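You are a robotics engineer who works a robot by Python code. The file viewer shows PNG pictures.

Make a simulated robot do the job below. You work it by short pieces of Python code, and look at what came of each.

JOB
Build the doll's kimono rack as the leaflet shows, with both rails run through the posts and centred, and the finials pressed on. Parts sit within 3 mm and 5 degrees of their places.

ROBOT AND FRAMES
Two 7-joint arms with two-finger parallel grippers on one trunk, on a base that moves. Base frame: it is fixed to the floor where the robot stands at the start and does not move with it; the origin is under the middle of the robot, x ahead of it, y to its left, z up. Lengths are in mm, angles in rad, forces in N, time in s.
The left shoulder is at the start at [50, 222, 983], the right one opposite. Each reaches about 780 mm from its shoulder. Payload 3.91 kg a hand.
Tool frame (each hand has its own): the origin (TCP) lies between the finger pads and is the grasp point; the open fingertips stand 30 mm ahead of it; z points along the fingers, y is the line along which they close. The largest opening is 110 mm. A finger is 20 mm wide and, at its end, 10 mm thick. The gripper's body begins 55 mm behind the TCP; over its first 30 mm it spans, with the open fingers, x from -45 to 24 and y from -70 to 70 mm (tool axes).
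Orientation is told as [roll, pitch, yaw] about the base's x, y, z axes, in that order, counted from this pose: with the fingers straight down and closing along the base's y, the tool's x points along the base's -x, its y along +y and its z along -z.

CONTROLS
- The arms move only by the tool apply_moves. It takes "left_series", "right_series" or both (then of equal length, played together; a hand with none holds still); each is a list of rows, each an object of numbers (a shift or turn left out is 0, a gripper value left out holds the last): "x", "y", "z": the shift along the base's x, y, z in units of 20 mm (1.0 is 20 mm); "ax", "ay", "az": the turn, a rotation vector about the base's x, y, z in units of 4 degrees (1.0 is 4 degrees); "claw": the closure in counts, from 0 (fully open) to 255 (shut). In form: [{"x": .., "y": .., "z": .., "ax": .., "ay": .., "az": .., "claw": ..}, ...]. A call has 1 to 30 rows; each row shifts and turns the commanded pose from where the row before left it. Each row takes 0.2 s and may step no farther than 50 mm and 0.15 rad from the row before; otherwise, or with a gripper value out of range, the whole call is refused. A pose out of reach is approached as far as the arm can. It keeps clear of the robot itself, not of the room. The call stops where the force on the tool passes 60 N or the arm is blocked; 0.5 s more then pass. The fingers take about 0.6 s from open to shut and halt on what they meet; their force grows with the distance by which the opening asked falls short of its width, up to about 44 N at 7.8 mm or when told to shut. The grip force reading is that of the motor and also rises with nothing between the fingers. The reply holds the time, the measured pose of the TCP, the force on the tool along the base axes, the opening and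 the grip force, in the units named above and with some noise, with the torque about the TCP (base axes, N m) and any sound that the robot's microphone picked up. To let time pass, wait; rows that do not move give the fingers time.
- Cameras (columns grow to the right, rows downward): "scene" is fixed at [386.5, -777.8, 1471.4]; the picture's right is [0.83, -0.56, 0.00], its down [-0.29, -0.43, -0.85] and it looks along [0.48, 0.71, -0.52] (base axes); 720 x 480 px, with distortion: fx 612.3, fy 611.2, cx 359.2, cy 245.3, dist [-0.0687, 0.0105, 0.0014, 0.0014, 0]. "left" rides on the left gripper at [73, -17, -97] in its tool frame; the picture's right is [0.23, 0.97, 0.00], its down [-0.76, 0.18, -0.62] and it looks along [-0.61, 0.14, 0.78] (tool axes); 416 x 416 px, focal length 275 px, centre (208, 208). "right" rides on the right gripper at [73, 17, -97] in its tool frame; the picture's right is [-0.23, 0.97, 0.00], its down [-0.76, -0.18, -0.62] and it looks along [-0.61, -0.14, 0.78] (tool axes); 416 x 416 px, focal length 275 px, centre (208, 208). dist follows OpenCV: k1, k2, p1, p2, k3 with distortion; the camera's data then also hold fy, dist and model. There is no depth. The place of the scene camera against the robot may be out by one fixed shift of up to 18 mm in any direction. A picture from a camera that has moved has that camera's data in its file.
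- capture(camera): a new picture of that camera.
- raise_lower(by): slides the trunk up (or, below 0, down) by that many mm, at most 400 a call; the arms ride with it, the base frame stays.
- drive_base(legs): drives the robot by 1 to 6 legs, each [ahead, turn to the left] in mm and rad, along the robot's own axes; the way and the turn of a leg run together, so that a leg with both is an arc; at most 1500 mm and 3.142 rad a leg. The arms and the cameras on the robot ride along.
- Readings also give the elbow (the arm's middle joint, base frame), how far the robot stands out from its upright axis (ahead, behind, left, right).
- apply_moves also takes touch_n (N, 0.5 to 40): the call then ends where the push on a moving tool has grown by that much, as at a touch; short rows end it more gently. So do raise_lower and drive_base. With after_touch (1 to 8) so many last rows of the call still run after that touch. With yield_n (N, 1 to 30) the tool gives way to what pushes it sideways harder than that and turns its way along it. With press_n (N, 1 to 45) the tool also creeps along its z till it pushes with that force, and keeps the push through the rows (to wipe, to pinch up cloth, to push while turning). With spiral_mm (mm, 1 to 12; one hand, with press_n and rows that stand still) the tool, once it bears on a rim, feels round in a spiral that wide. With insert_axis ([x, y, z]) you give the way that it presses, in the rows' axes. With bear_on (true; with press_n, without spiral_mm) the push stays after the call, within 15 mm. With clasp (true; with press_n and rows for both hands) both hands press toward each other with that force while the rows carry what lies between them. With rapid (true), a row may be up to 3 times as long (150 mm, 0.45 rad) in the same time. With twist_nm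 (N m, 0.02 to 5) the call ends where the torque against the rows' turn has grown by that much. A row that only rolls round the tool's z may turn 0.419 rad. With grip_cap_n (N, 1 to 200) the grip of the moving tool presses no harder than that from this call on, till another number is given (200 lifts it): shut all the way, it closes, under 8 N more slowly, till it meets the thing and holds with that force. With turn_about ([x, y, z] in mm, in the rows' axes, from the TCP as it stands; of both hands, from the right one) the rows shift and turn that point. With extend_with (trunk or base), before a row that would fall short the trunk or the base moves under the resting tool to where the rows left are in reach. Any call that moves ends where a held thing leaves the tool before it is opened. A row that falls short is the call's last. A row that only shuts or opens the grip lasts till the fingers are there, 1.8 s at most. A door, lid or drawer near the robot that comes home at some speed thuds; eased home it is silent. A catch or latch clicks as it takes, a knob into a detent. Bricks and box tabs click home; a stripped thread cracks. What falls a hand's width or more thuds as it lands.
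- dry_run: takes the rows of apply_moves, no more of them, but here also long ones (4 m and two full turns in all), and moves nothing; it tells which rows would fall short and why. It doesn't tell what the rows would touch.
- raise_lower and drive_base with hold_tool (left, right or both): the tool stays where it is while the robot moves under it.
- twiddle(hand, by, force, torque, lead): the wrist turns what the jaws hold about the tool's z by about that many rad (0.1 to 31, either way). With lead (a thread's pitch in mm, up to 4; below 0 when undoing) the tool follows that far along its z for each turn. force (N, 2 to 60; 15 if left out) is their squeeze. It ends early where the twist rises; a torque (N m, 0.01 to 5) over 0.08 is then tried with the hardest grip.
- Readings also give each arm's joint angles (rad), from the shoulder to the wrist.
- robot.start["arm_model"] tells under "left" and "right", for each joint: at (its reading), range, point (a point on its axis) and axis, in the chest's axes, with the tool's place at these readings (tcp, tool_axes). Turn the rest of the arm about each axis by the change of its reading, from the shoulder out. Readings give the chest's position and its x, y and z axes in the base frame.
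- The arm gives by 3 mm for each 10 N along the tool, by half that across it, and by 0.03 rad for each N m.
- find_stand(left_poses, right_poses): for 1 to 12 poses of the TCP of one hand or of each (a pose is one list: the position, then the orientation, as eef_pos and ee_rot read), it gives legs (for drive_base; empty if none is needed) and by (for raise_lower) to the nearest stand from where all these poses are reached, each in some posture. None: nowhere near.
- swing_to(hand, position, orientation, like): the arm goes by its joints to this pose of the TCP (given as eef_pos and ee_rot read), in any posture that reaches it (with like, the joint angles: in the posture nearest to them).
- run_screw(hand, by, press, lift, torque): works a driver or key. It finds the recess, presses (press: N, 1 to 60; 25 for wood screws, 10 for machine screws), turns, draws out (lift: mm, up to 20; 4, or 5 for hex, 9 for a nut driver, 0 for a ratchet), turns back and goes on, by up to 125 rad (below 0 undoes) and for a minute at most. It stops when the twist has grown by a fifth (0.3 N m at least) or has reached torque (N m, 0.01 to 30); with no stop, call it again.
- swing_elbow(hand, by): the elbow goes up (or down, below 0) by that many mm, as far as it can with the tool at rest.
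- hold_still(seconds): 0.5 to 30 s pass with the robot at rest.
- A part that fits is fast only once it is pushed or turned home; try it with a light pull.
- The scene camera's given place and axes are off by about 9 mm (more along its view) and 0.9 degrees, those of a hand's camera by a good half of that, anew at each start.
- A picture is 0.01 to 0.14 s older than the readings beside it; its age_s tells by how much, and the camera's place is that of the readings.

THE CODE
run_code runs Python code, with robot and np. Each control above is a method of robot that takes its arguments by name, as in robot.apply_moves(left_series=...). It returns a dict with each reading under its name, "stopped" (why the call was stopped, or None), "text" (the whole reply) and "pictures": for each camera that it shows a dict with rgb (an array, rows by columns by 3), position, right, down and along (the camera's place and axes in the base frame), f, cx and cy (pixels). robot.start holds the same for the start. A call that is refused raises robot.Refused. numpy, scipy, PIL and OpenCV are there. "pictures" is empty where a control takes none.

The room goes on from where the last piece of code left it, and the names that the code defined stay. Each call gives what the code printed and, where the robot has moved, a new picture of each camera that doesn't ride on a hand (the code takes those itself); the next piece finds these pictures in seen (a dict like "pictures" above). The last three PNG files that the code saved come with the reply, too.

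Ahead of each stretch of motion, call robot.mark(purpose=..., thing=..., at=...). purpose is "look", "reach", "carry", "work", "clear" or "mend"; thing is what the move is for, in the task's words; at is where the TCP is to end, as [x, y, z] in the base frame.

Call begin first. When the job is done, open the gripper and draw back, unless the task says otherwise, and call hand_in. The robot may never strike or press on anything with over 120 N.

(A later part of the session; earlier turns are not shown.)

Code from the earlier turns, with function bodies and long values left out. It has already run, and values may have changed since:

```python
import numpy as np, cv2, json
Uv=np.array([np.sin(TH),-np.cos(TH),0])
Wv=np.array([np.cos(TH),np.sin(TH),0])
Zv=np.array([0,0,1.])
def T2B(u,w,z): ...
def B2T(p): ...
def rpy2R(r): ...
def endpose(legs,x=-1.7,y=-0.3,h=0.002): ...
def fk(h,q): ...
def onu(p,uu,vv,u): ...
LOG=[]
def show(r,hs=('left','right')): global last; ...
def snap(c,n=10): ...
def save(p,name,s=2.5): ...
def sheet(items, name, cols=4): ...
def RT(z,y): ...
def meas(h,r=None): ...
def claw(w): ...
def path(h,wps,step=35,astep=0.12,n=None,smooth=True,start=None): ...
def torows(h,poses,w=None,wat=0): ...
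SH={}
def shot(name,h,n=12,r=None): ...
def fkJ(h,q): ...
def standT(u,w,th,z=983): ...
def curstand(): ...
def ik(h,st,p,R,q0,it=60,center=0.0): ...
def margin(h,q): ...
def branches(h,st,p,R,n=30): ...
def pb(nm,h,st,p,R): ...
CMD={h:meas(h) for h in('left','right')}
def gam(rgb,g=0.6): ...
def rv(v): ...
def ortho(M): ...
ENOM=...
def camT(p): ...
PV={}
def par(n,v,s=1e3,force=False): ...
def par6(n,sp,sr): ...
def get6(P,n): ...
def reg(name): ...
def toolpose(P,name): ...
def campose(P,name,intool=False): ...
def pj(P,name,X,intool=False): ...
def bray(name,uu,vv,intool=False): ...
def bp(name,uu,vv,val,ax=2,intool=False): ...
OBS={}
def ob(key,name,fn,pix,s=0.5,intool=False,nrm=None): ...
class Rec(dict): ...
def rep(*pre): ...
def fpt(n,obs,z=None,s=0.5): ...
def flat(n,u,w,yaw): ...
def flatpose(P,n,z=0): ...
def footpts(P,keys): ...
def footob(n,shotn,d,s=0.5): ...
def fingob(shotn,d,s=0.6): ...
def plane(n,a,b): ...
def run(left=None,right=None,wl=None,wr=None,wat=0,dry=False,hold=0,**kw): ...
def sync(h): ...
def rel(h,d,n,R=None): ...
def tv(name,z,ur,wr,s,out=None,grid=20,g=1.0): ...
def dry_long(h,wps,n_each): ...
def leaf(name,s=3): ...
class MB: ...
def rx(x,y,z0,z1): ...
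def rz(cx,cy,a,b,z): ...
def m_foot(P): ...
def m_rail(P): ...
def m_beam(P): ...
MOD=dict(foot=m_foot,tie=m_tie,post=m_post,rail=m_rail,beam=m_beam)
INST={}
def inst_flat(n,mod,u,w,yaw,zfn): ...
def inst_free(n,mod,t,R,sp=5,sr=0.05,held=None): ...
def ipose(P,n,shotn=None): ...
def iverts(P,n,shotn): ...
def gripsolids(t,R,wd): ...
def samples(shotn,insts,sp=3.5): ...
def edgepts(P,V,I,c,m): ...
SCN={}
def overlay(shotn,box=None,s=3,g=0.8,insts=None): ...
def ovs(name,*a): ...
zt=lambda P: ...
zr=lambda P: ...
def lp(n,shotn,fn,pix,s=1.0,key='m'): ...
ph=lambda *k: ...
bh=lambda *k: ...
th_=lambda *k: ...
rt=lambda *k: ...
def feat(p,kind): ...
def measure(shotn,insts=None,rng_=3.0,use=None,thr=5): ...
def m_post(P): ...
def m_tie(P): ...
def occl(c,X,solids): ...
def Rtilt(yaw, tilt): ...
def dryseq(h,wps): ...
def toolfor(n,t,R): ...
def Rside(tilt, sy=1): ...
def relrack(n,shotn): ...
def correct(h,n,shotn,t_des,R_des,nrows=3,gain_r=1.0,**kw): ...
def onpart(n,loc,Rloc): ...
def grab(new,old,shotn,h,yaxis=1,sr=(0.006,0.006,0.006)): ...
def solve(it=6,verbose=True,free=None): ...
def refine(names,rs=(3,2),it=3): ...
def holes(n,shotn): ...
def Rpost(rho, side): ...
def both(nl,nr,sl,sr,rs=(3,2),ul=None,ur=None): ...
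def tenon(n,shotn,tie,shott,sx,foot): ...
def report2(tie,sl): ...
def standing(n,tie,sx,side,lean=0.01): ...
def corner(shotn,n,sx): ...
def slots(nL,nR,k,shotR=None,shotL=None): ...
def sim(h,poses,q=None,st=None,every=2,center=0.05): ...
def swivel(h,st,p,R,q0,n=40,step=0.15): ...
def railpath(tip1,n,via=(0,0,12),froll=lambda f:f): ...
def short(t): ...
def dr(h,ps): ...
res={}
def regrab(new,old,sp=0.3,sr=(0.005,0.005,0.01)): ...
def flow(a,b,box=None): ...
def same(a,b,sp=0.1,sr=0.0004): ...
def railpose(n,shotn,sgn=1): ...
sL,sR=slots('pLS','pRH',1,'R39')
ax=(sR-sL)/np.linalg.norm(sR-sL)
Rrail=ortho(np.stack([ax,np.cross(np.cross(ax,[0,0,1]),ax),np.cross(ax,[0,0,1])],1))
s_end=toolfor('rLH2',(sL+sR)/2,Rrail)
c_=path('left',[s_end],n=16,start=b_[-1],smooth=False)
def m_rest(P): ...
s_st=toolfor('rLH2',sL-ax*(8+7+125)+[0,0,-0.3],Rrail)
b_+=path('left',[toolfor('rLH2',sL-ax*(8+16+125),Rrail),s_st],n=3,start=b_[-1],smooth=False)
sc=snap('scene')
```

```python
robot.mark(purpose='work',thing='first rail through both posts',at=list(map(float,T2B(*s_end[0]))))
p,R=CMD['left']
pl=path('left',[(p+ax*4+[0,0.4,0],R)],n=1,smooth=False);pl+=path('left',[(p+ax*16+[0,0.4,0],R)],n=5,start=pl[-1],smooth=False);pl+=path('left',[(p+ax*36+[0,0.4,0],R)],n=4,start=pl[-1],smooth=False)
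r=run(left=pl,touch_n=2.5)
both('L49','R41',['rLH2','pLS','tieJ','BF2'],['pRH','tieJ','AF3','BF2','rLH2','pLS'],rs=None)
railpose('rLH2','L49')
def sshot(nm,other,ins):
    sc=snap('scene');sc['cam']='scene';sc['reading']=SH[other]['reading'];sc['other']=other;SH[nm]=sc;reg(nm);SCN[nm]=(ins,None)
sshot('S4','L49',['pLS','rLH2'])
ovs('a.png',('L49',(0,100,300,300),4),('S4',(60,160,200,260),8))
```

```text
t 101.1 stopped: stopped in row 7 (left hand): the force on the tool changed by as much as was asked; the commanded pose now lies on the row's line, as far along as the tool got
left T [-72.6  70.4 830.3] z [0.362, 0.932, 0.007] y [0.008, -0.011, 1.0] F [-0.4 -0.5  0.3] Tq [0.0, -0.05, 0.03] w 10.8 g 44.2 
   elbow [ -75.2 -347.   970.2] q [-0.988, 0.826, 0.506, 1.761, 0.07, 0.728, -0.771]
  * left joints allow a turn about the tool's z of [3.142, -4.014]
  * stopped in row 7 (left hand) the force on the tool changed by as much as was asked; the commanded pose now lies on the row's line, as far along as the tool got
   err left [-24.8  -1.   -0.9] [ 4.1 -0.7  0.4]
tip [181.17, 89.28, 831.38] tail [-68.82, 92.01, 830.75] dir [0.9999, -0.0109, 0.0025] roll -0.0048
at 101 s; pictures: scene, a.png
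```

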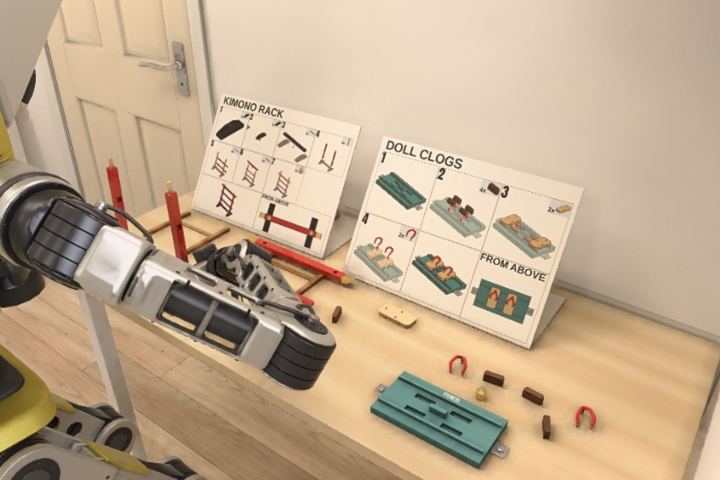

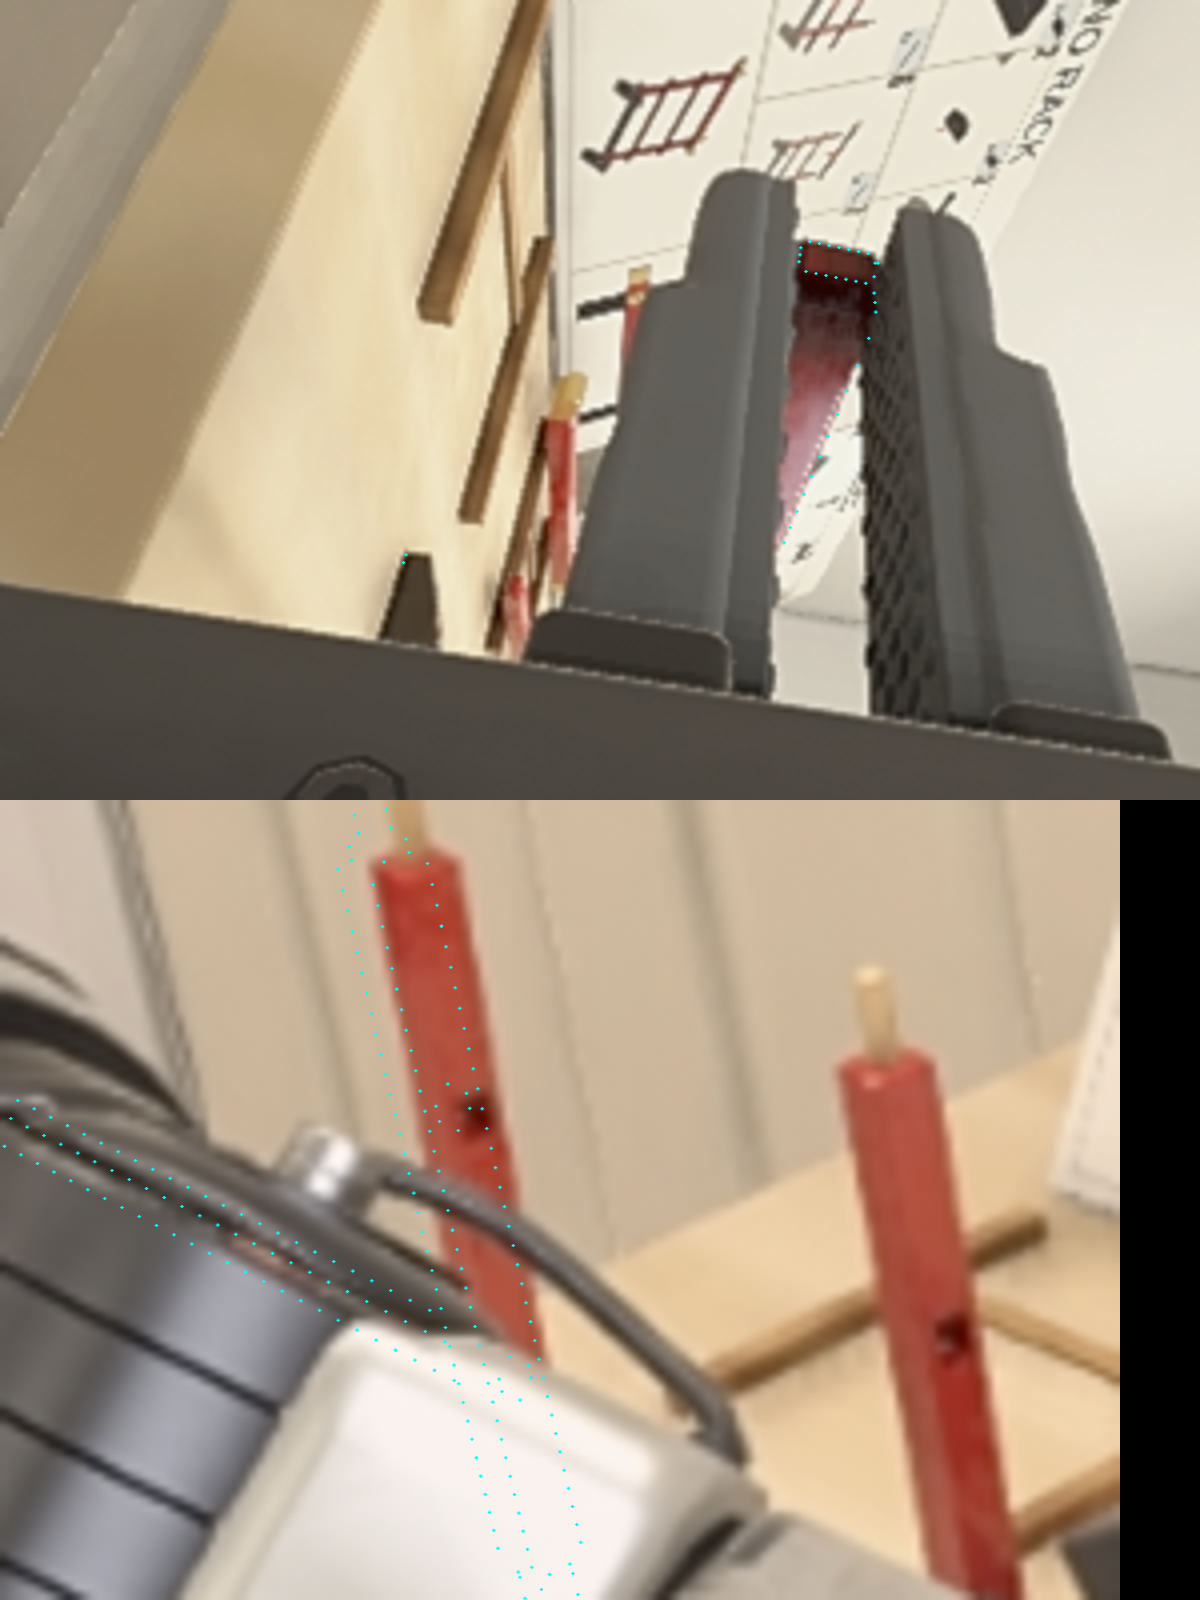

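```python
robot.mark(purpose='mend',thing='first rail, drawn back from the left post',at=list(map(float,T2B(-83,71,832))))
p,R=CMD['left']
run(left=path('left',[(p-ax*10+[0,0.5,1.0],R)],n=3,smooth=False),hold=1)
both('L50','R42',['rLH2','pLS','tieJ','BF2'],['pRH','tieJ','AF3','BF2','rLH2','pLS'],rs=None)
railpose('rLH2','L50')
sshot('S5','L50',['pLS','rLH2'])
ovs('a.png',('S5',(80,145,200,240),8),('R42',(130,40,290,150),7))
```

```text
t 101.9 stopped: None
left T [-80.2  72.  831.6] z [0.363, 0.932, 0.006] y [0.01, -0.01, 1.0] F [-0.1  0.3 -0.2] Tq [-0.01, 0.05, -0.05] w 10.8 g 44.0 
   elbow [ -77.3 -346.9  970.3] q [-0.981, 0.843, 0.511, 1.731, 0.072, 0.745, -0.759]
  * left joints allow a turn about the tool's z of [3.142, -4.014]
   err left [2.4 1.  0.3] [-0.2  2.2 -1. ]
tip [173.5, 90.78, 831.76] tail [-76.48, 94.11, 831.7] dir [0.9999, -0.0133, 0.0002] roll -0.0044
at 102 s; pictures: scene, a.png
```

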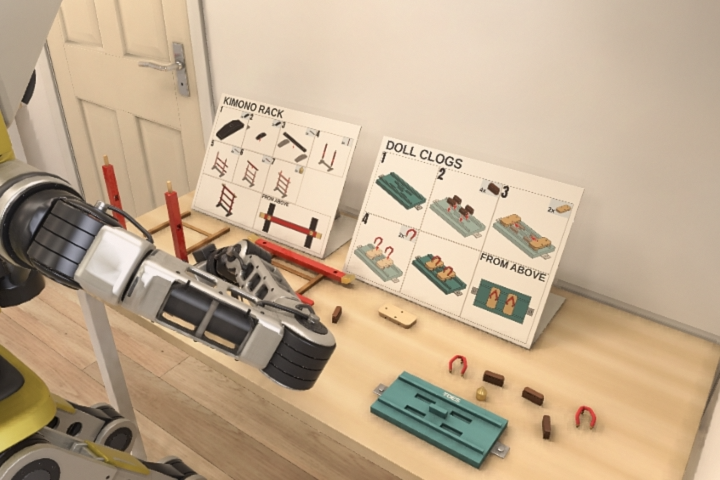

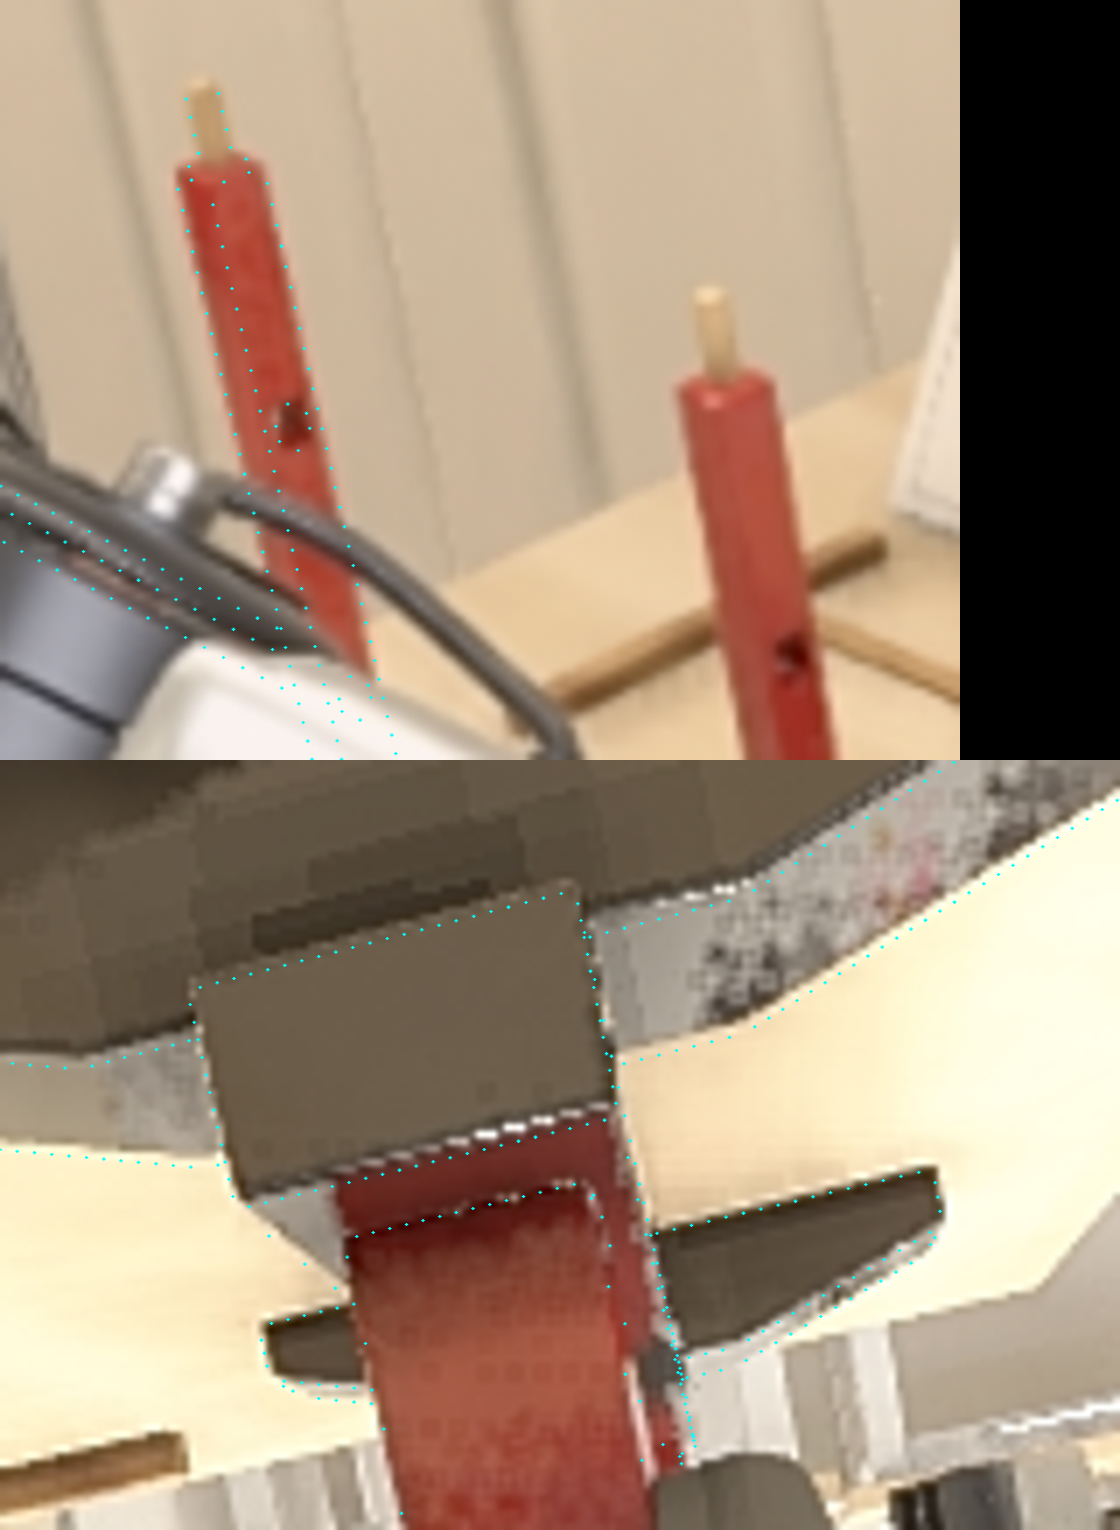

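```python
print('table front edge',bp('L26',55/3,60/3,PV['zt']),bp('L26',240/3,740/3,PV['zt']))
def Rfront(yaw,pitch,cam_below=True):
    z=np.array([-np.sin(yaw)*np.cos(pitch),np.cos(yaw)*np.cos(pitch),-np.sin(pitch)]);y=np.array([-np.cos(yaw),-np.sin(yaw),0])
    return RT(z,y if cam_below else -y)
p,R=CMD['right']
for yaw,pitch,up in((10,15,275),(20,15,280),(10,22,275),(25,20,280)):
    Rp=Rfront(np.radians(yaw),np.radians(pitch));press=np.array([up,89.3,772.1])-Rp@[10,0,30]
    wps=[(p+[42,0,10],R),([440,30,835],Rfront(np.radians(50),np.radians(22))),([345,15,825],Rfront(np.radians(yaw+5),np.radians(pitch))),(press+[2,-12,16],Rp),(press+[0,0,4],Rp)]
    ps=path('right',wps,step=25,astep=0.1);print(yaw,pitch,press,'cam',press+Rp@[67,14,-87],len(ps),dr('right',ps))
    c=press+Rp@(ENOM['right'][0]+get6(PV,'Eright')[0]);Cm=Rp@ENOM['right'][1]
    for X in([172,90,832],[140,90,832],[372,88,832]):
        Y=(np.array(X)-c)@Cm;print('     ',X,(275*Y[:2]/Y[2]+207.5).round())
    sim('right',ps,every=30,center=0)
```

```text
table front edge [215.   -2.4 740.8] [405.   -0.6 740.8]
10 15 [279.6  63.3 789.5] cam [283.4 -39.  747.3] 20 ('12', "the arm would meet the robot's body")
      [172, 90, 832] [410. 208.]
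      [140, 90, 832] [466. 194.]
      [372, 88, 832] [ 54. 301.]
1 [420.  87. 816.] [0.71, 0.92, -1.21, 2.04, -1.36, 0.65, 2.17] 0.0 elbow [824. -70. 948.]
16 [340.  18. 823.] [-1.06, -0.38, -0.65, 2.18, -2.84, 0.02, 2.08] 15.4 elbow [ 475. -430.  945.]
17 [319.  30. 817.] [-1.0, -0.38, -0.65, 2.08, -2.84, -0.06, 2.1] 36.3 elbow [ 475. -420.  931.]
18 [298.  42. 811.] [-0.93, -0.38, -0.65, 1.99, -2.84, -0.13, 2.13] 57.7 elbow [ 476. -409.  916.]
19 [281.  55. 802.] [-0.86, -0.38, -0.63, 1.91, -2.84, -0.18, 2.16] 76.5 elbow [ 476. -395.  901.]
20 [280.  63. 794.] [-0.81, -0.38, -0.61, 1.87, -2.84, -0.17, 2.19] 78.7 elbow [ 476. -385.  891.]
20 15 [289.   64.5 789.5] cam [310.5 -35.5 747.3] 18 ('11', "the arm would meet the robot's body")
      [172, 90, 832] [391. 195.]
      [140, 90, 832] [432. 180.]
      [372, 88, 832] [ 54. 321.]
1 [420.  87. 816.] [0.71, 0.92, -1.21, 2.04, -1.36, 0.65, 2.17] 0.0 elbow [824. -70. 948.]
16 [307.  42. 811.] [-0.9, -0.4, -0.61, 2.08, -2.83, 0.14, 2.1] 18.7 elbow [ 471. -402.  912.]
17 [290.  56. 802.] [-0.83, -0.4, -0.6, 1.99, -2.83, 0.07, 2.14] 34.5 elbow [ 471. -388.  896.]
18 [289.  65. 794.] [-0.78, -0.4, -0.58, 1.95, -2.83, 0.07, 2.16] 35.3 elbow [ 472. -378.  887.]
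10 22 [279.2  65.6 792.6] cam [283.8 -41.  763.1] 20 ('12', "the arm would meet the robot's body")
      [172, 90, 832] [419. 217.]
      [140, 90, 832] [476. 203.]
      [372, 88, 832] [ 43. 308.]
1 [420.  87. 816.] [0.71, 0.92, -1.21, 2.04, -1.36, 0.65, 2.17] 0.0 elbow [824. -70. 948.]
14 [371.  19. 828.] [-1.06, -0.39, -0.52, 2.38, -2.77, 0.45, 2.03] 17.2 elbow [ 474. -429.  944.]
15 [356.  17. 826.] [-1.06, -0.39, -0.56, 2.28, -2.77, 0.27, 2.03] 35.8 elbow [ 474. -429.  945.]
16 [339.  19. 823.] [-1.06, -0.39, -0.6, 2.19, -2.77, 0.1, 2.03] 51.9 elbow [ 473. -429.  945.]
17 [318.  31. 818.] [-1.06, -0.39, -0.64, 2.13, -2.77, 0.01, 2.02] 69.6 elbow [ 473. -429.  946.]
18 [298.  44. 813.] [-1.06, -0.39, -0.67, 2.08, -2.77, -0.06, 2.01] 92.4 elbow [ 472. -429.  946.]
19 [281.  57. 805.] [-0.91, -0.39, -0.62, 1.96, -2.77, -0.1, 2.08] 107.3 elbow [ 473. -404.  912.]
20 [279.  66. 797.] [-0.86, -0.39, -0.59, 1.92, -2.77, -0.09, 2.12] 109.3 elbow [ 474. -394.  901.]
25 20 [290.5  66.9 791.8] cam [322.  -33.9 758.6] 18 ('13', "the arm would meet the robot's body")
      [172, 90, 832] [382. 200.]
      [140, 90, 832] [418. 186.]
      [372, 88, 832] [ 40. 336.]
1 [419.  87. 816.] [0.71, 0.92, -1.21, 2.04, -1.37, 0.65, 2.17] 0.0 elbow [824. -70. 948.]
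15 [325.  30. 818.] [-0.95, -0.39, -0.58, 2.24, -2.84, 0.4, 2.08] 16.8 elbow [ 472. -411.  921.]
16 [307.  44. 812.] [-0.89, -0.39, -0.58, 2.15, -2.84, 0.33, 2.11] 33.8 elbow [ 472. -400.  908.]
17 [292.  59. 804.] [-0.81, -0.39, -0.56, 2.06, -2.84, 0.27, 2.15] 47.1 elbow [ 473. -385.  893.]
18 [290.  67. 796.] [-0.76, -0.39, -0.54, 2.02, -2.84, 0.27, 2.17] 46.8 elbow [ 473. -375.  884.]
at 102 s; pictures: scene
```

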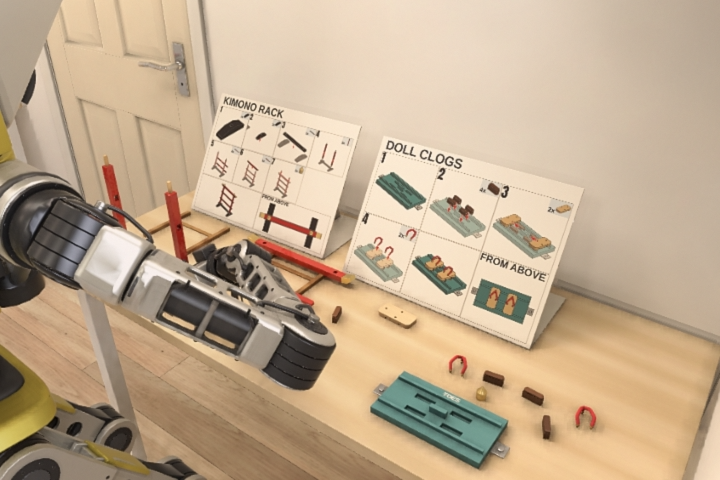

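```python
import inspect
print(CMD)
print(meas('left'),meas('right'))
```

```text
{'left': (array([-82.6,  71. , 831.3]), array([[-0.9,  0. ,  0.4],
       [ 0.4, -0. ,  0.9],
       [ 0. ,  1. ,  0. ]])), 'right': (array([407.8,  87.4, 813.4]), array([[ 0.5,  0. , -0.9],
       [ 0. , -1. , -0. ],
       [-0.9, -0. , -0.5]]))}
(array([-80.2,  72. , 831.6]), array([[-0.9,  0. ,  0.4],
       [ 0.4, -0. ,  0.9],
       [ 0. ,  1. ,  0. ]])) (array([408.8,  87.6, 813. ]), array([[ 0.5,  0. , -0.9],
       [ 0. , -1. , -0. ],
       [-0.9, -0. , -0.5]]))
at 102 s; pictures: none, as the robot has not moved
```

```python
pl=snap('left');pr=snap('right');ps_=snap('scene')
save(pl,'a.png',2.5);save(pr,'b.png',2.5);save(ps_,'c.png',2)
print({k:(PV[k]) for k in PV if k.startswith('post.') or k.startswith('rail.') or k in('S',)})
print(last['text'])
```

```text
{'S': np.float64(199.58039778235758), 'post.L': np.float64(209.30147559502652), 'post.s': np.float64(7.783419172046495), 'post.tl': np.float64(26.098829188607755), 'post.ts': np.float64(5.01830532086471), 'post.dl': np.float64(25.889868180176848), 'post.dr': np.float64(3.838770514371043), 'post.h1': np.float64(59.57421766056016), 'post.h2': np.float64(139.6678143894006), 'post.ha': np.float64(6.632491313793309), 'post.hb': np.float64(4.486214335327201), 'rail.L': np.float64(249.68810414800373), 'rail.a': np.float64(5.945878134210601), 'rail.b': np.float64(3.744830199204834), 'rail.cl': np.float64(4.327448185543426), 'rail.ca': np.float64(1.507624026223768)}
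t: 101.9
left_eef_pos: [486.8, 678.8, 831.6]
left_ee_rot: [1.577, 0.013, -1.597]
left_force: [0.3, 0.2, -0.2]
left_wrist_torque: [0.04, 0.03, -0.05]
left_gripper_width: 10.8
left_finger_force: 44.0
left_joint angles: [-0.981, 0.843, 0.511, 1.731, 0.072, 0.745, -0.759]
left_elbow: [93.6, 534.4, 970.3]
right_eef_pos: [666.9, 223.9, 813.0]
right_ee_rot: [-0.003, -1.056, 1.921]
right_force: [-0.4, -0.6, -0.2]
right_wrist_torque: [-0.02, -0.01, -0.01]
right_gripper_width: 14.9
right_finger_force: 44.3
right_joint angles: [0.719, 0.887, -1.23, 2.026, -1.4, 0.641, 2.203]
right_elbow: [661.7, -211.9, 942.6]
left joints allow a turn about the tool's z of: [3.142, -4.014]
trunk travel left (down, up): [-333.0, 149.0]
robot x, y, heading: [338.6, 141.6, 0.336]
stands out: [395.0, 293.0, 592.0, 508.0]
chest position: [337.7, 140.4, 1091.5]
chest axes: [[0.9431, 0.3325, 0.0], [-0.3325, 0.9431, 0.0], [0.0, 0.0, 1.0]]
at 102 s; pictures: a.png, b.png, c.png
```

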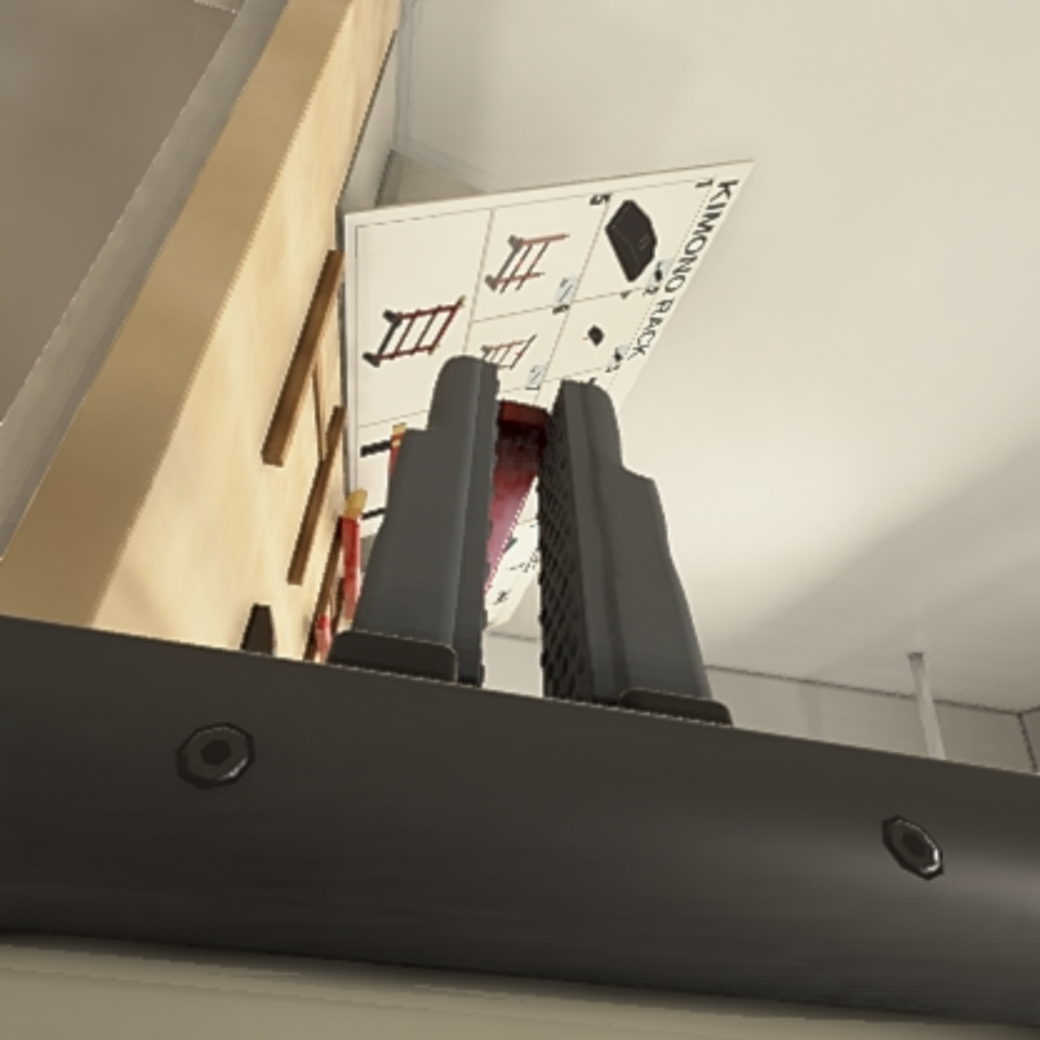

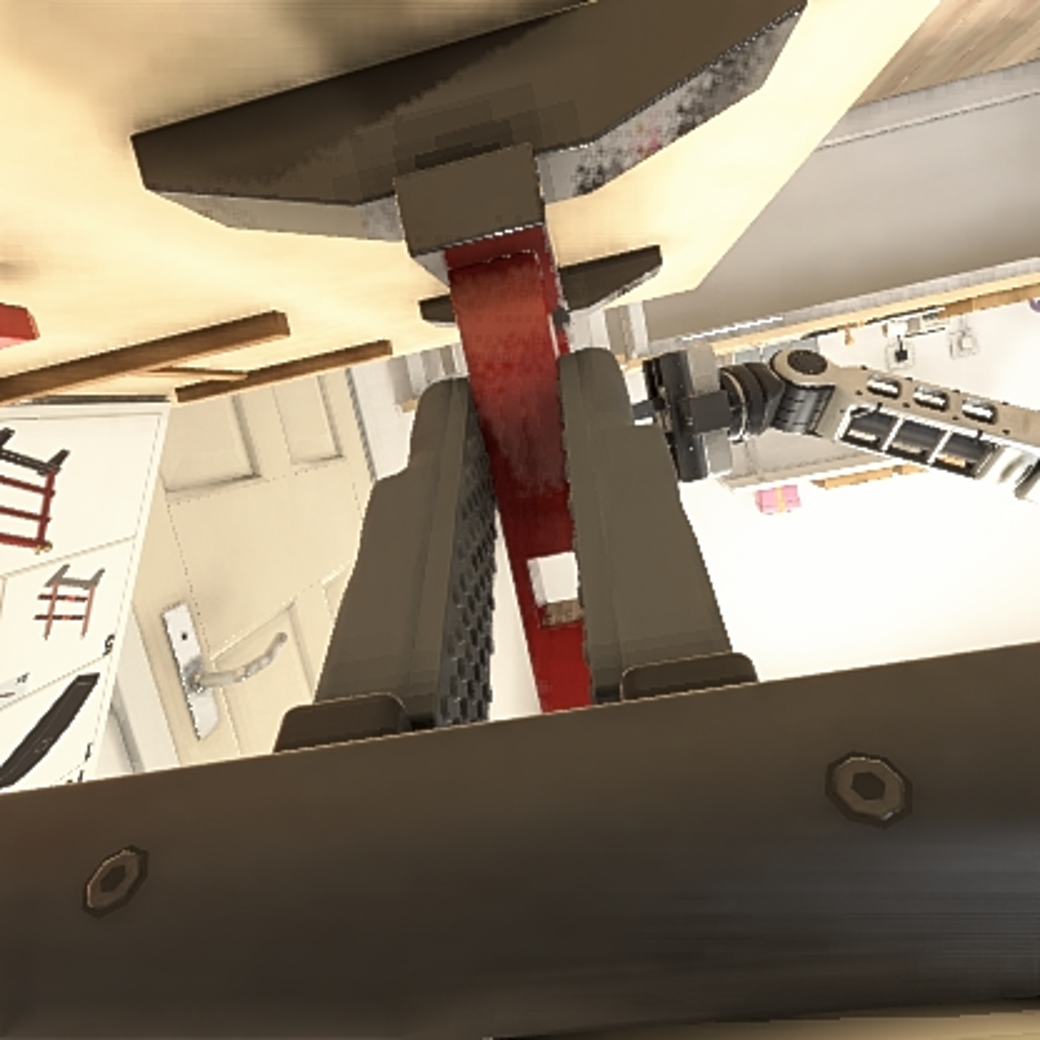

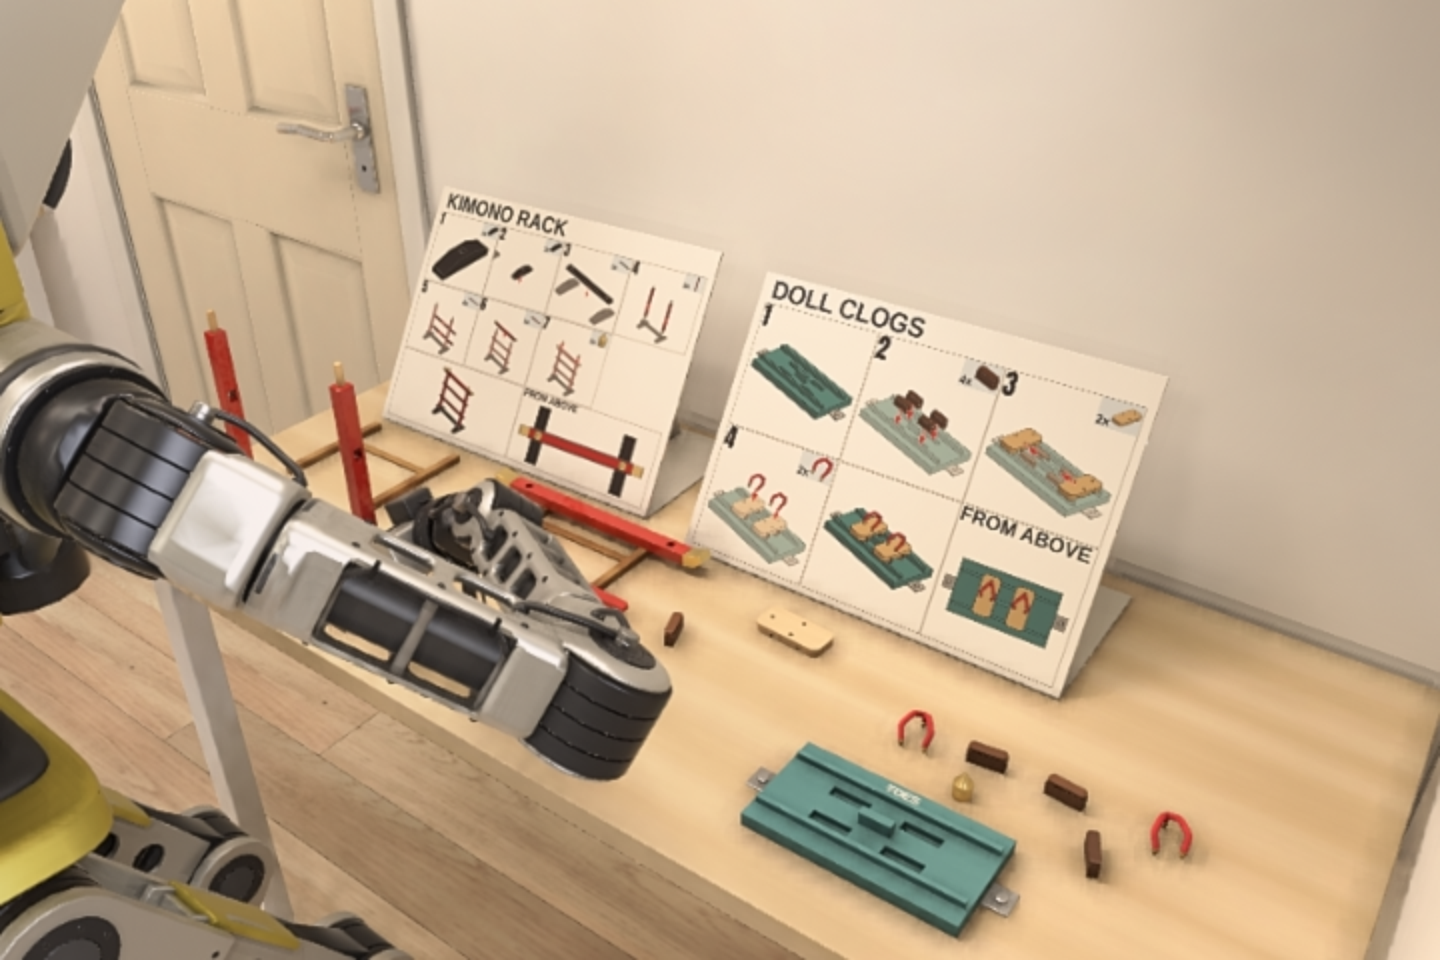

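```python
M=np.stack([Uv,Wv,Zv])
for r in LOG[-9:]:
    print(r['t'],r['stopped'],[ (k,v) for k,v in r.items() if 'touch' in k or 'sound' in k or 'mean' in k])
    for h in('left','right'):
        R=M@rpy2R(r[h+'_ee_rot'])
        print('   ',h,np.round(B2T(r[h+'_eef_pos']),1).tolist(),'z',np.round(R[:,2],3).tolist(),'y',np.round(R[:,1],3).tolist(),'F',np.round(M@np.array(r[h+'_force']),1).tolist(),'T',np.round(M@np.array(r[h+'_wrist_torque']),2).tolist())
print([k for k in SH][-16:])
print(SCN['L50'],SCN['R42'],SCN['S5'])
ovs('a.png',('L50',(150,130,260,290),6),('R42',(170,100,320,290),5))
ovs('b.png',('S5',(80,140,220,280),8))
```

```text
87.8 None []
    left [88.7, 95.5, 835.2] z [0.809, -0.006, -0.588] y [0.012, 1.0, 0.007] F [-0.1, -0.1, 0.2] T [0.02, 0.02, -0.01]
    right [408.3, 87.8, 814.1] z [-0.87, -0.0, -0.492] y [0.002, -1.0, -0.003] F [0.4, 0.2, -0.9] T [-0.01, -0.06, 0.04]
90.0 None []
    left [43.8, 205.0, 792.5] z [0.345, 0.003, -0.939] y [-0.003, 1.0, 0.002] F [0.9, 1.3, 0.2] T [0.04, -0.04, -0.02]
    right [408.3, 87.8, 814.1] z [-0.87, -0.002, -0.492] y [0.004, -1.0, -0.002] F [-1.2, 0.2, 0.2] T [-0.03, 0.01, 0.03]
91.0 None []
    left [44.5, 205.8, 776.5] z [0.348, 0.002, -0.938] y [-0.002, 1.0, 0.001] F [-0.6, 0.9, -0.4] T [0.01, -0.03, 0.01]
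    right [408.2, 87.7, 814.1] z [-0.87, -0.002, -0.492] y [0.004, -1.0, -0.002] F [0.2, -0.4, 0.4] T [0.02, 0.0, 0.01]
91.5 None [('left_mean force', [0.14, -0.08, 0.09]), ('right_mean force', [-0.21, -0.21, 0.14])]
    left [44.4, 205.8, 776.5] z [0.348, 0.002, -0.938] y [-0.002, 1.0, 0.001] F [0.1, 0.2, -0.8] T [-0.03, -0.03, -0.02]
    right [408.2, 87.7, 814.1] z [-0.87, -0.002, -0.492] y [0.004, -1.0, -0.002] F [0.5, -0.1, -0.7] T [-0.03, -0.01, 0.03]
92.6 None []
    left [38.0, 207.5, 798.9] z [0.345, 0.001, -0.939] y [-0.003, 1.0, 0.0] F [-0.4, 0.7, -0.3] T [-0.05, 0.01, 0.06]
    right [408.3, 87.8, 814.1] z [-0.87, -0.002, -0.492] y [0.004, -1.0, -0.002] F [0.0, 0.0, 1.1] T [-0.01, -0.01, 0.01]
96.7 None []
    left [37.2, 195.3, 825.7] z [0.362, 0.932, 0.001] y [0.009, -0.005, 1.0] F [-0.5, 0.3, 0.7] T [-0.0, 0.02, 0.04]
    right [408.3, 87.8, 814.1] z [-0.87, -0.002, -0.492] y [0.004, -1.0, -0.002] F [-0.5, 0.4, -0.2] T [0.01, -0.03, -0.01]
99.3 None []
    left [-83.8, 70.6, 832.1] z [0.362, 0.932, 0.007] y [0.01, -0.012, 1.0] F [-0.4, -0.4, 0.2] T [0.01, 0.03, 0.01]
    right [408.2, 87.7, 814.1] z [-0.87, -0.002, -0.492] y [0.004, -1.0, -0.002] F [0.7, -0.1, -0.6] T [0.0, 0.04, 0.0]
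101.1 stopped in row 7 (left hand): the force on the tool changed by as much as was asked; the commanded pose now lies on the row's line, as far along as the tool got []
    left [-72.6, 70.4, 830.3] z [0.362, 0.932, 0.007] y [0.008, -0.011, 1.0] F [-0.4, -0.5, 0.3] T [0.0, -0.05, 0.03]
    right [409.2, 87.7, 813.0] z [-0.869, -0.001, -0.495] y [0.002, -1.0, -0.002] F [1.3, -0.2, 0.7] T [-0.0, -0.07, 0.0]
101.9 None []
    left [-80.2, 72.0, 831.6] z [0.363, 0.932, 0.006] y [0.01, -0.01, 1.0] F [-0.1, 0.3, -0.2] T [-0.01, 0.05, -0.05]
    right [408.8, 87.6, 813.0] z [-0.87, -0.002, -0.492] y [0.003, -1.0, -0.001] F [0.4, -0.6, -0.2] T [0.0, -0.02, -0.01]
['R36', 'L45', 'R37', 'L46', 'R38', 'L47', 'R39', 'L48', 'R40', 'S3', 'L49', 'R41', 'S4', 'L50', 'R42', 'S5']
(['rLH2', 'pLS', 'tieJ', 'BF2'], None) (['pRH', 'tieJ', 'AF3', 'BF2', 'rLH2', 'pLS'], None) (['pLS', 'rLH2'], None)
at 102 s; pictures: a.png, b.png
```

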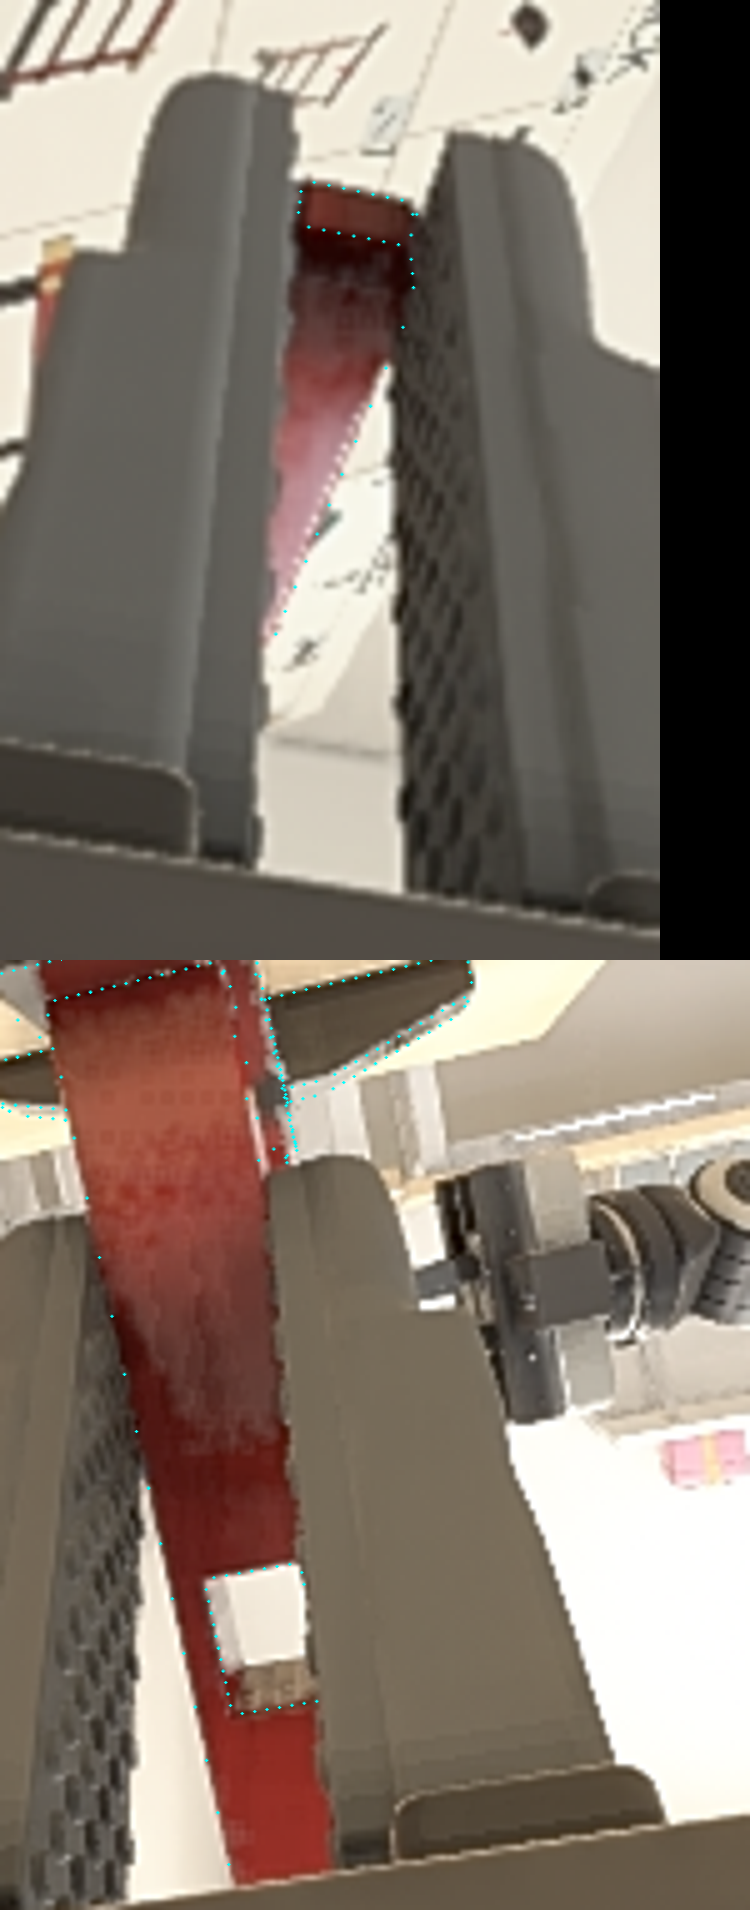

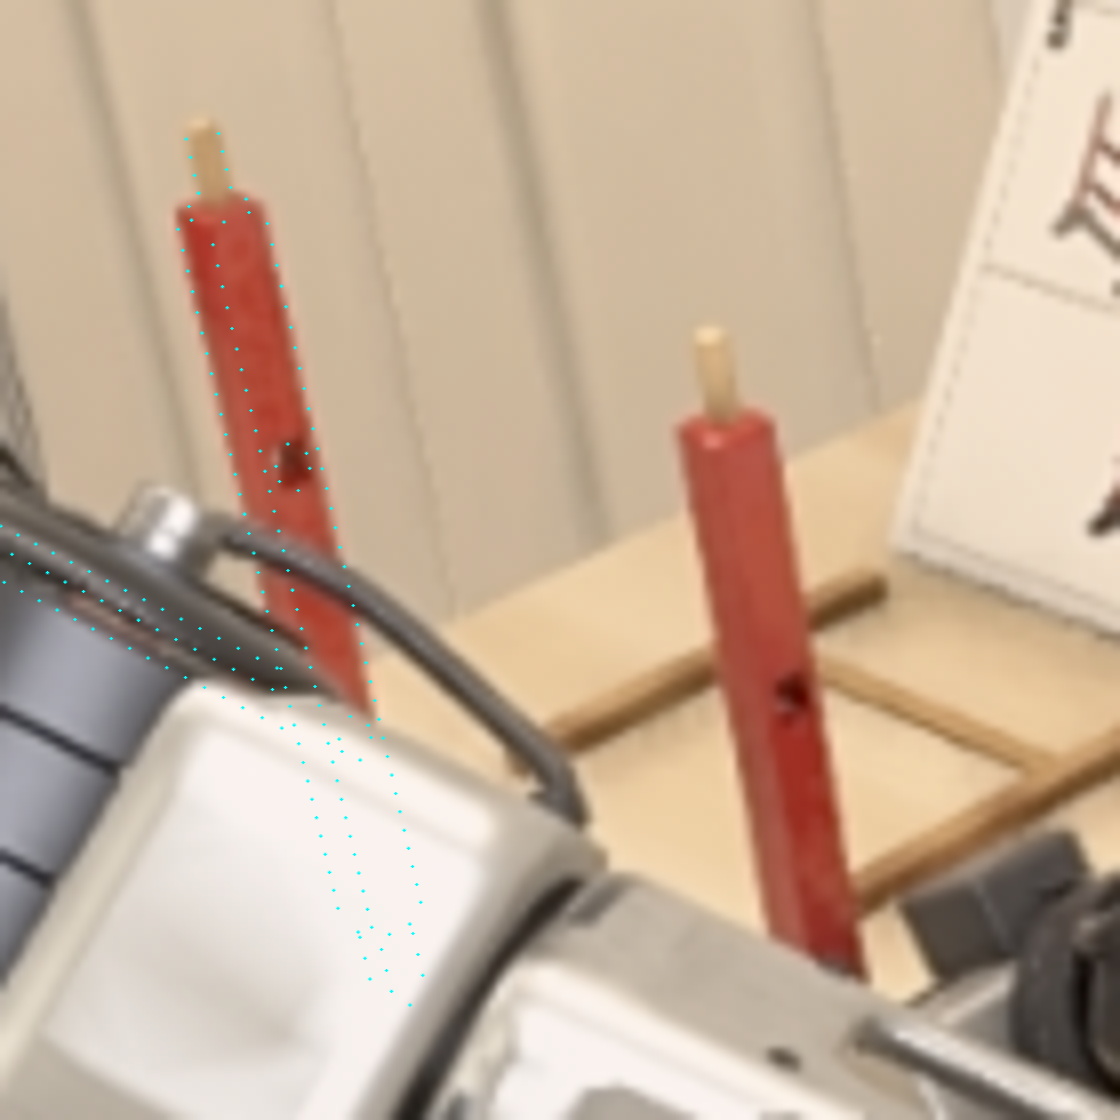

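```python
def tipnow(n='rLH2',h='left',sgn=1,ref='L50'):
    # rail pose from the reading, with the same offset as in the last fitted picture
    t0,R0=toolpose(PV,ref);m0,M0=SH[ref]['tool'];m,Mm=meas(h)
    t=m+(t0-m0);R=(R0@M0.T)@Mm;a,A=INST[n][1](PV);c=t+R@a;D=R@A
    print('tip',np.round(c+sgn*125*D[:,0],2).tolist(),'tail',np.round(c-sgn*125*D[:,0],2).tolist(),'dir',np.round(D[:,0],4).tolist());return c,D
tipnow()
robot.mark(purpose='mend',thing='lower rail',at=T2B(156,69,832).tolist())
p,R=CMD['left']
r=run(left=path('left',[(p+[4,0,2.3],R)],n=2,smooth=False),hold=2)
tipnow()
print(sL)
```

```text
tip [173.5, 90.78, 831.76] tail [-76.48, 94.11, 831.7] dir [0.9999, -0.0133, 0.0002]
t 102.8 stopped: None
left T [-76.5  70.4 832.8] z [0.363, 0.932, 0.006] y [0.01, -0.01, 1.0] F [ 0.2  0.2 -0.9] Tq [0.01, 0.05, 0.03] w 10.8 g 43.7 
   elbow [ -75.8 -347.3  972.9] q [-0.99, 0.834, 0.517, 1.752, 0.07, 0.735, -0.763]
  * left_mean force [-0.01, -0.08, -0.04]
  * right_mean force [0.15, -0.31, 0.16]
  * left joints allow a turn about the tool's z of [3.142, -4.014]
   err left [ 2.1 -0.6 -0.8] [-0.2  2.2 -1. ]
tip [177.2, 89.24, 832.96] tail [-72.78, 92.56, 832.9] dir [0.9999, -0.0133, 0.0002]
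[184.9  90.3 831.9]
at 103 s; pictures: scene
```

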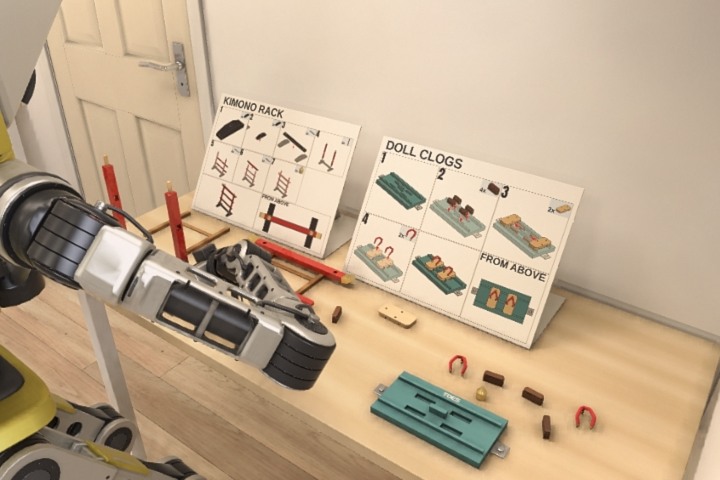

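```python
def shift(a,b,box):
    x0,y0,x1,y1=box
    f=lambda im:(im[...,0].astype(np.float32)-im[...,1].astype(np.float32))
    A=f(a);B=f(b);best=None
    from scipy.optimize import minimize
    X,Y=np.meshgrid(np.arange(x0,x1,dtype=np.float32),np.arange(y0,y1,dtype=np.float32))
    c=lambda d:float(((cv2.remap(B,X+np.float32(d[0]),Y+np.float32(d[1]),cv2.INTER_CUBIC)-A[y0:y1,x0:x1])**2).mean())
    d0=min(((i,j) for i in range(-8,9) for j in range(-8,9)),key=c)
    o=minimize(c,d0,method='Nelder-Mead',options=dict(initial_simplex=np.array([d0,np.add(d0,(.5,0)),np.add(d0,(0,.5))]),xatol=0.02))
    return np.round(o.x,2)
def leanchk():
    s=snap('scene');print('left top shift px',shift(SH['S5']['rgb'],s['rgb'],(98,158,120,180)),'right',shift(SH['S5']['rgb'],s['rgb'],(160,186,184,208)));return s
print(pj(PV,'S5',[[185,90,980],[195,90,980],[185,100,980]]))
leanchk()
p,R=CMD['left']
ps=path('left',[(p+[1,1.1,0.2],R)],n=1,smooth=False);ps+=path('left',[(p+[9,1.0,0.2],R)],n=4,smooth=False,start=ps[-1])
r=run(left=ps,touch_n=3,hold=2)
tipnow();s=leanchk()
```

```text
[[107.2 166.4]
 [110.2 167.6]
 [111.5 164.7]]
left top shift px [-0.  -0.1] right [0. 0.]
t 104.4 stopped: None
left T [-69.6  72.1 832.9] z [0.363, 0.932, 0.006] y [0.01, -0.01, 1.0] F [0.2 0.2 0.5] Tq [-0.0, 0.02, 0.0] w 10.8 g 43.8 
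   elbow [ -74.5 -349.2  965.1] q [-0.988, 0.827, 0.51, 1.775, 0.066, 0.716, -0.768]
  * left_mean force [0.07, 0.47, 0.23]
  * right_mean force [0.32, -0.29, -0.67]
  * left joints allow a turn about the tool's z of [3.142, -4.014]
   err left [-0.1  0.1 -0.9] [-0.2  2.2 -1. ]
tip [184.07, 90.91, 833.06] tail [-65.91, 94.24, 833.0] dir [0.9999, -0.0133, 0.0002]
left top shift px [ 0.6 -0.2] right [-0.   0.1]
at 104 s; pictures: scene
```

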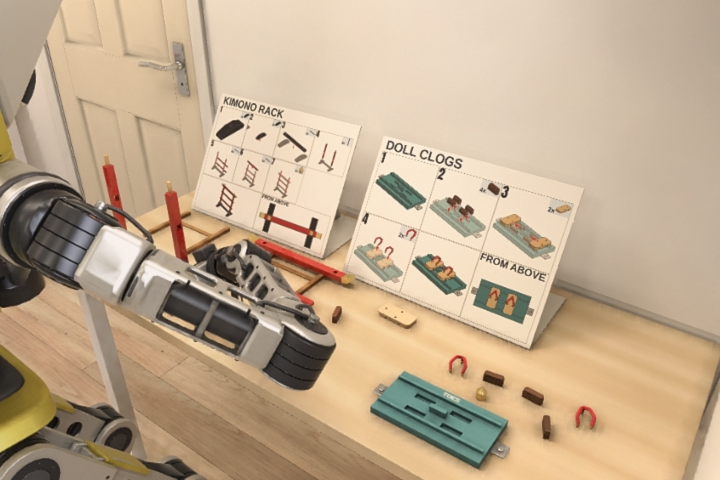

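```python
robot.mark(purpose='work',thing='lower rail',at=T2B(156,69,832).tolist())
def atslot(c,D,s):
    k=(s[0]-c[0])/D[0,0];return c+k*D[:,0]
c,D=tipnow();print('at slot',atslot(c,D,sL))
p,R=CMD['left'];d=np.array([1,-0.0133,0.0002])
ps=path('left',[(p+[5,-0.55,0],R)],n=1,smooth=False);ps+=path('left',[(p+[0,-0.5,0]+90*d,R)],n=17,smooth=False,start=ps[-1])
r=run(left=ps,touch_n=4,hold=0)
c,D=tipnow();print('at slot',atslot(c,D,sL));s=leanchk()
```

```text
tip [184.07, 90.91, 833.06] tail [-65.91, 94.24, 833.0] dir [0.9999, -0.0133, 0.0002]
at slot [184.9  90.9 833.1]
t 106.0 stopped: stopped in row 5 (left hand): the force on the tool changed by as much as was asked; the commanded pose now lies on the row's line, as far along as the tool got
left T [-52.3  72.3 834.4] z [0.362, 0.932, 0.005] y [0.009, -0.009, 1.0] F [-1.4  0.4 -0.3] Tq [0.01, -0.01, -0.03] w 10.8 g 43.7 
   elbow [ -67.7 -353.3  968.1] q [-0.991, 0.801, 0.501, 1.836, 0.052, 0.667, -0.782]
  * left joints allow a turn about the tool's z of [3.142, -4.014]
  * stopped in row 5 (left hand) the force on the tool changed by as much as was asked; the commanded pose now lies on the row's line, as far along as the tool got
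   err left [-72.8   2.    0.6] [-1.5  1.7  0. ]
tip [201.32, 91.34, 834.68] tail [-48.66, 94.41, 834.48] dir [0.9999, -0.0123, 0.0008]
at slot [184.9  91.5 834.7]
left top shift px [5.  1.3] right [0.6 0.1]
at 106 s; pictures: scene
```

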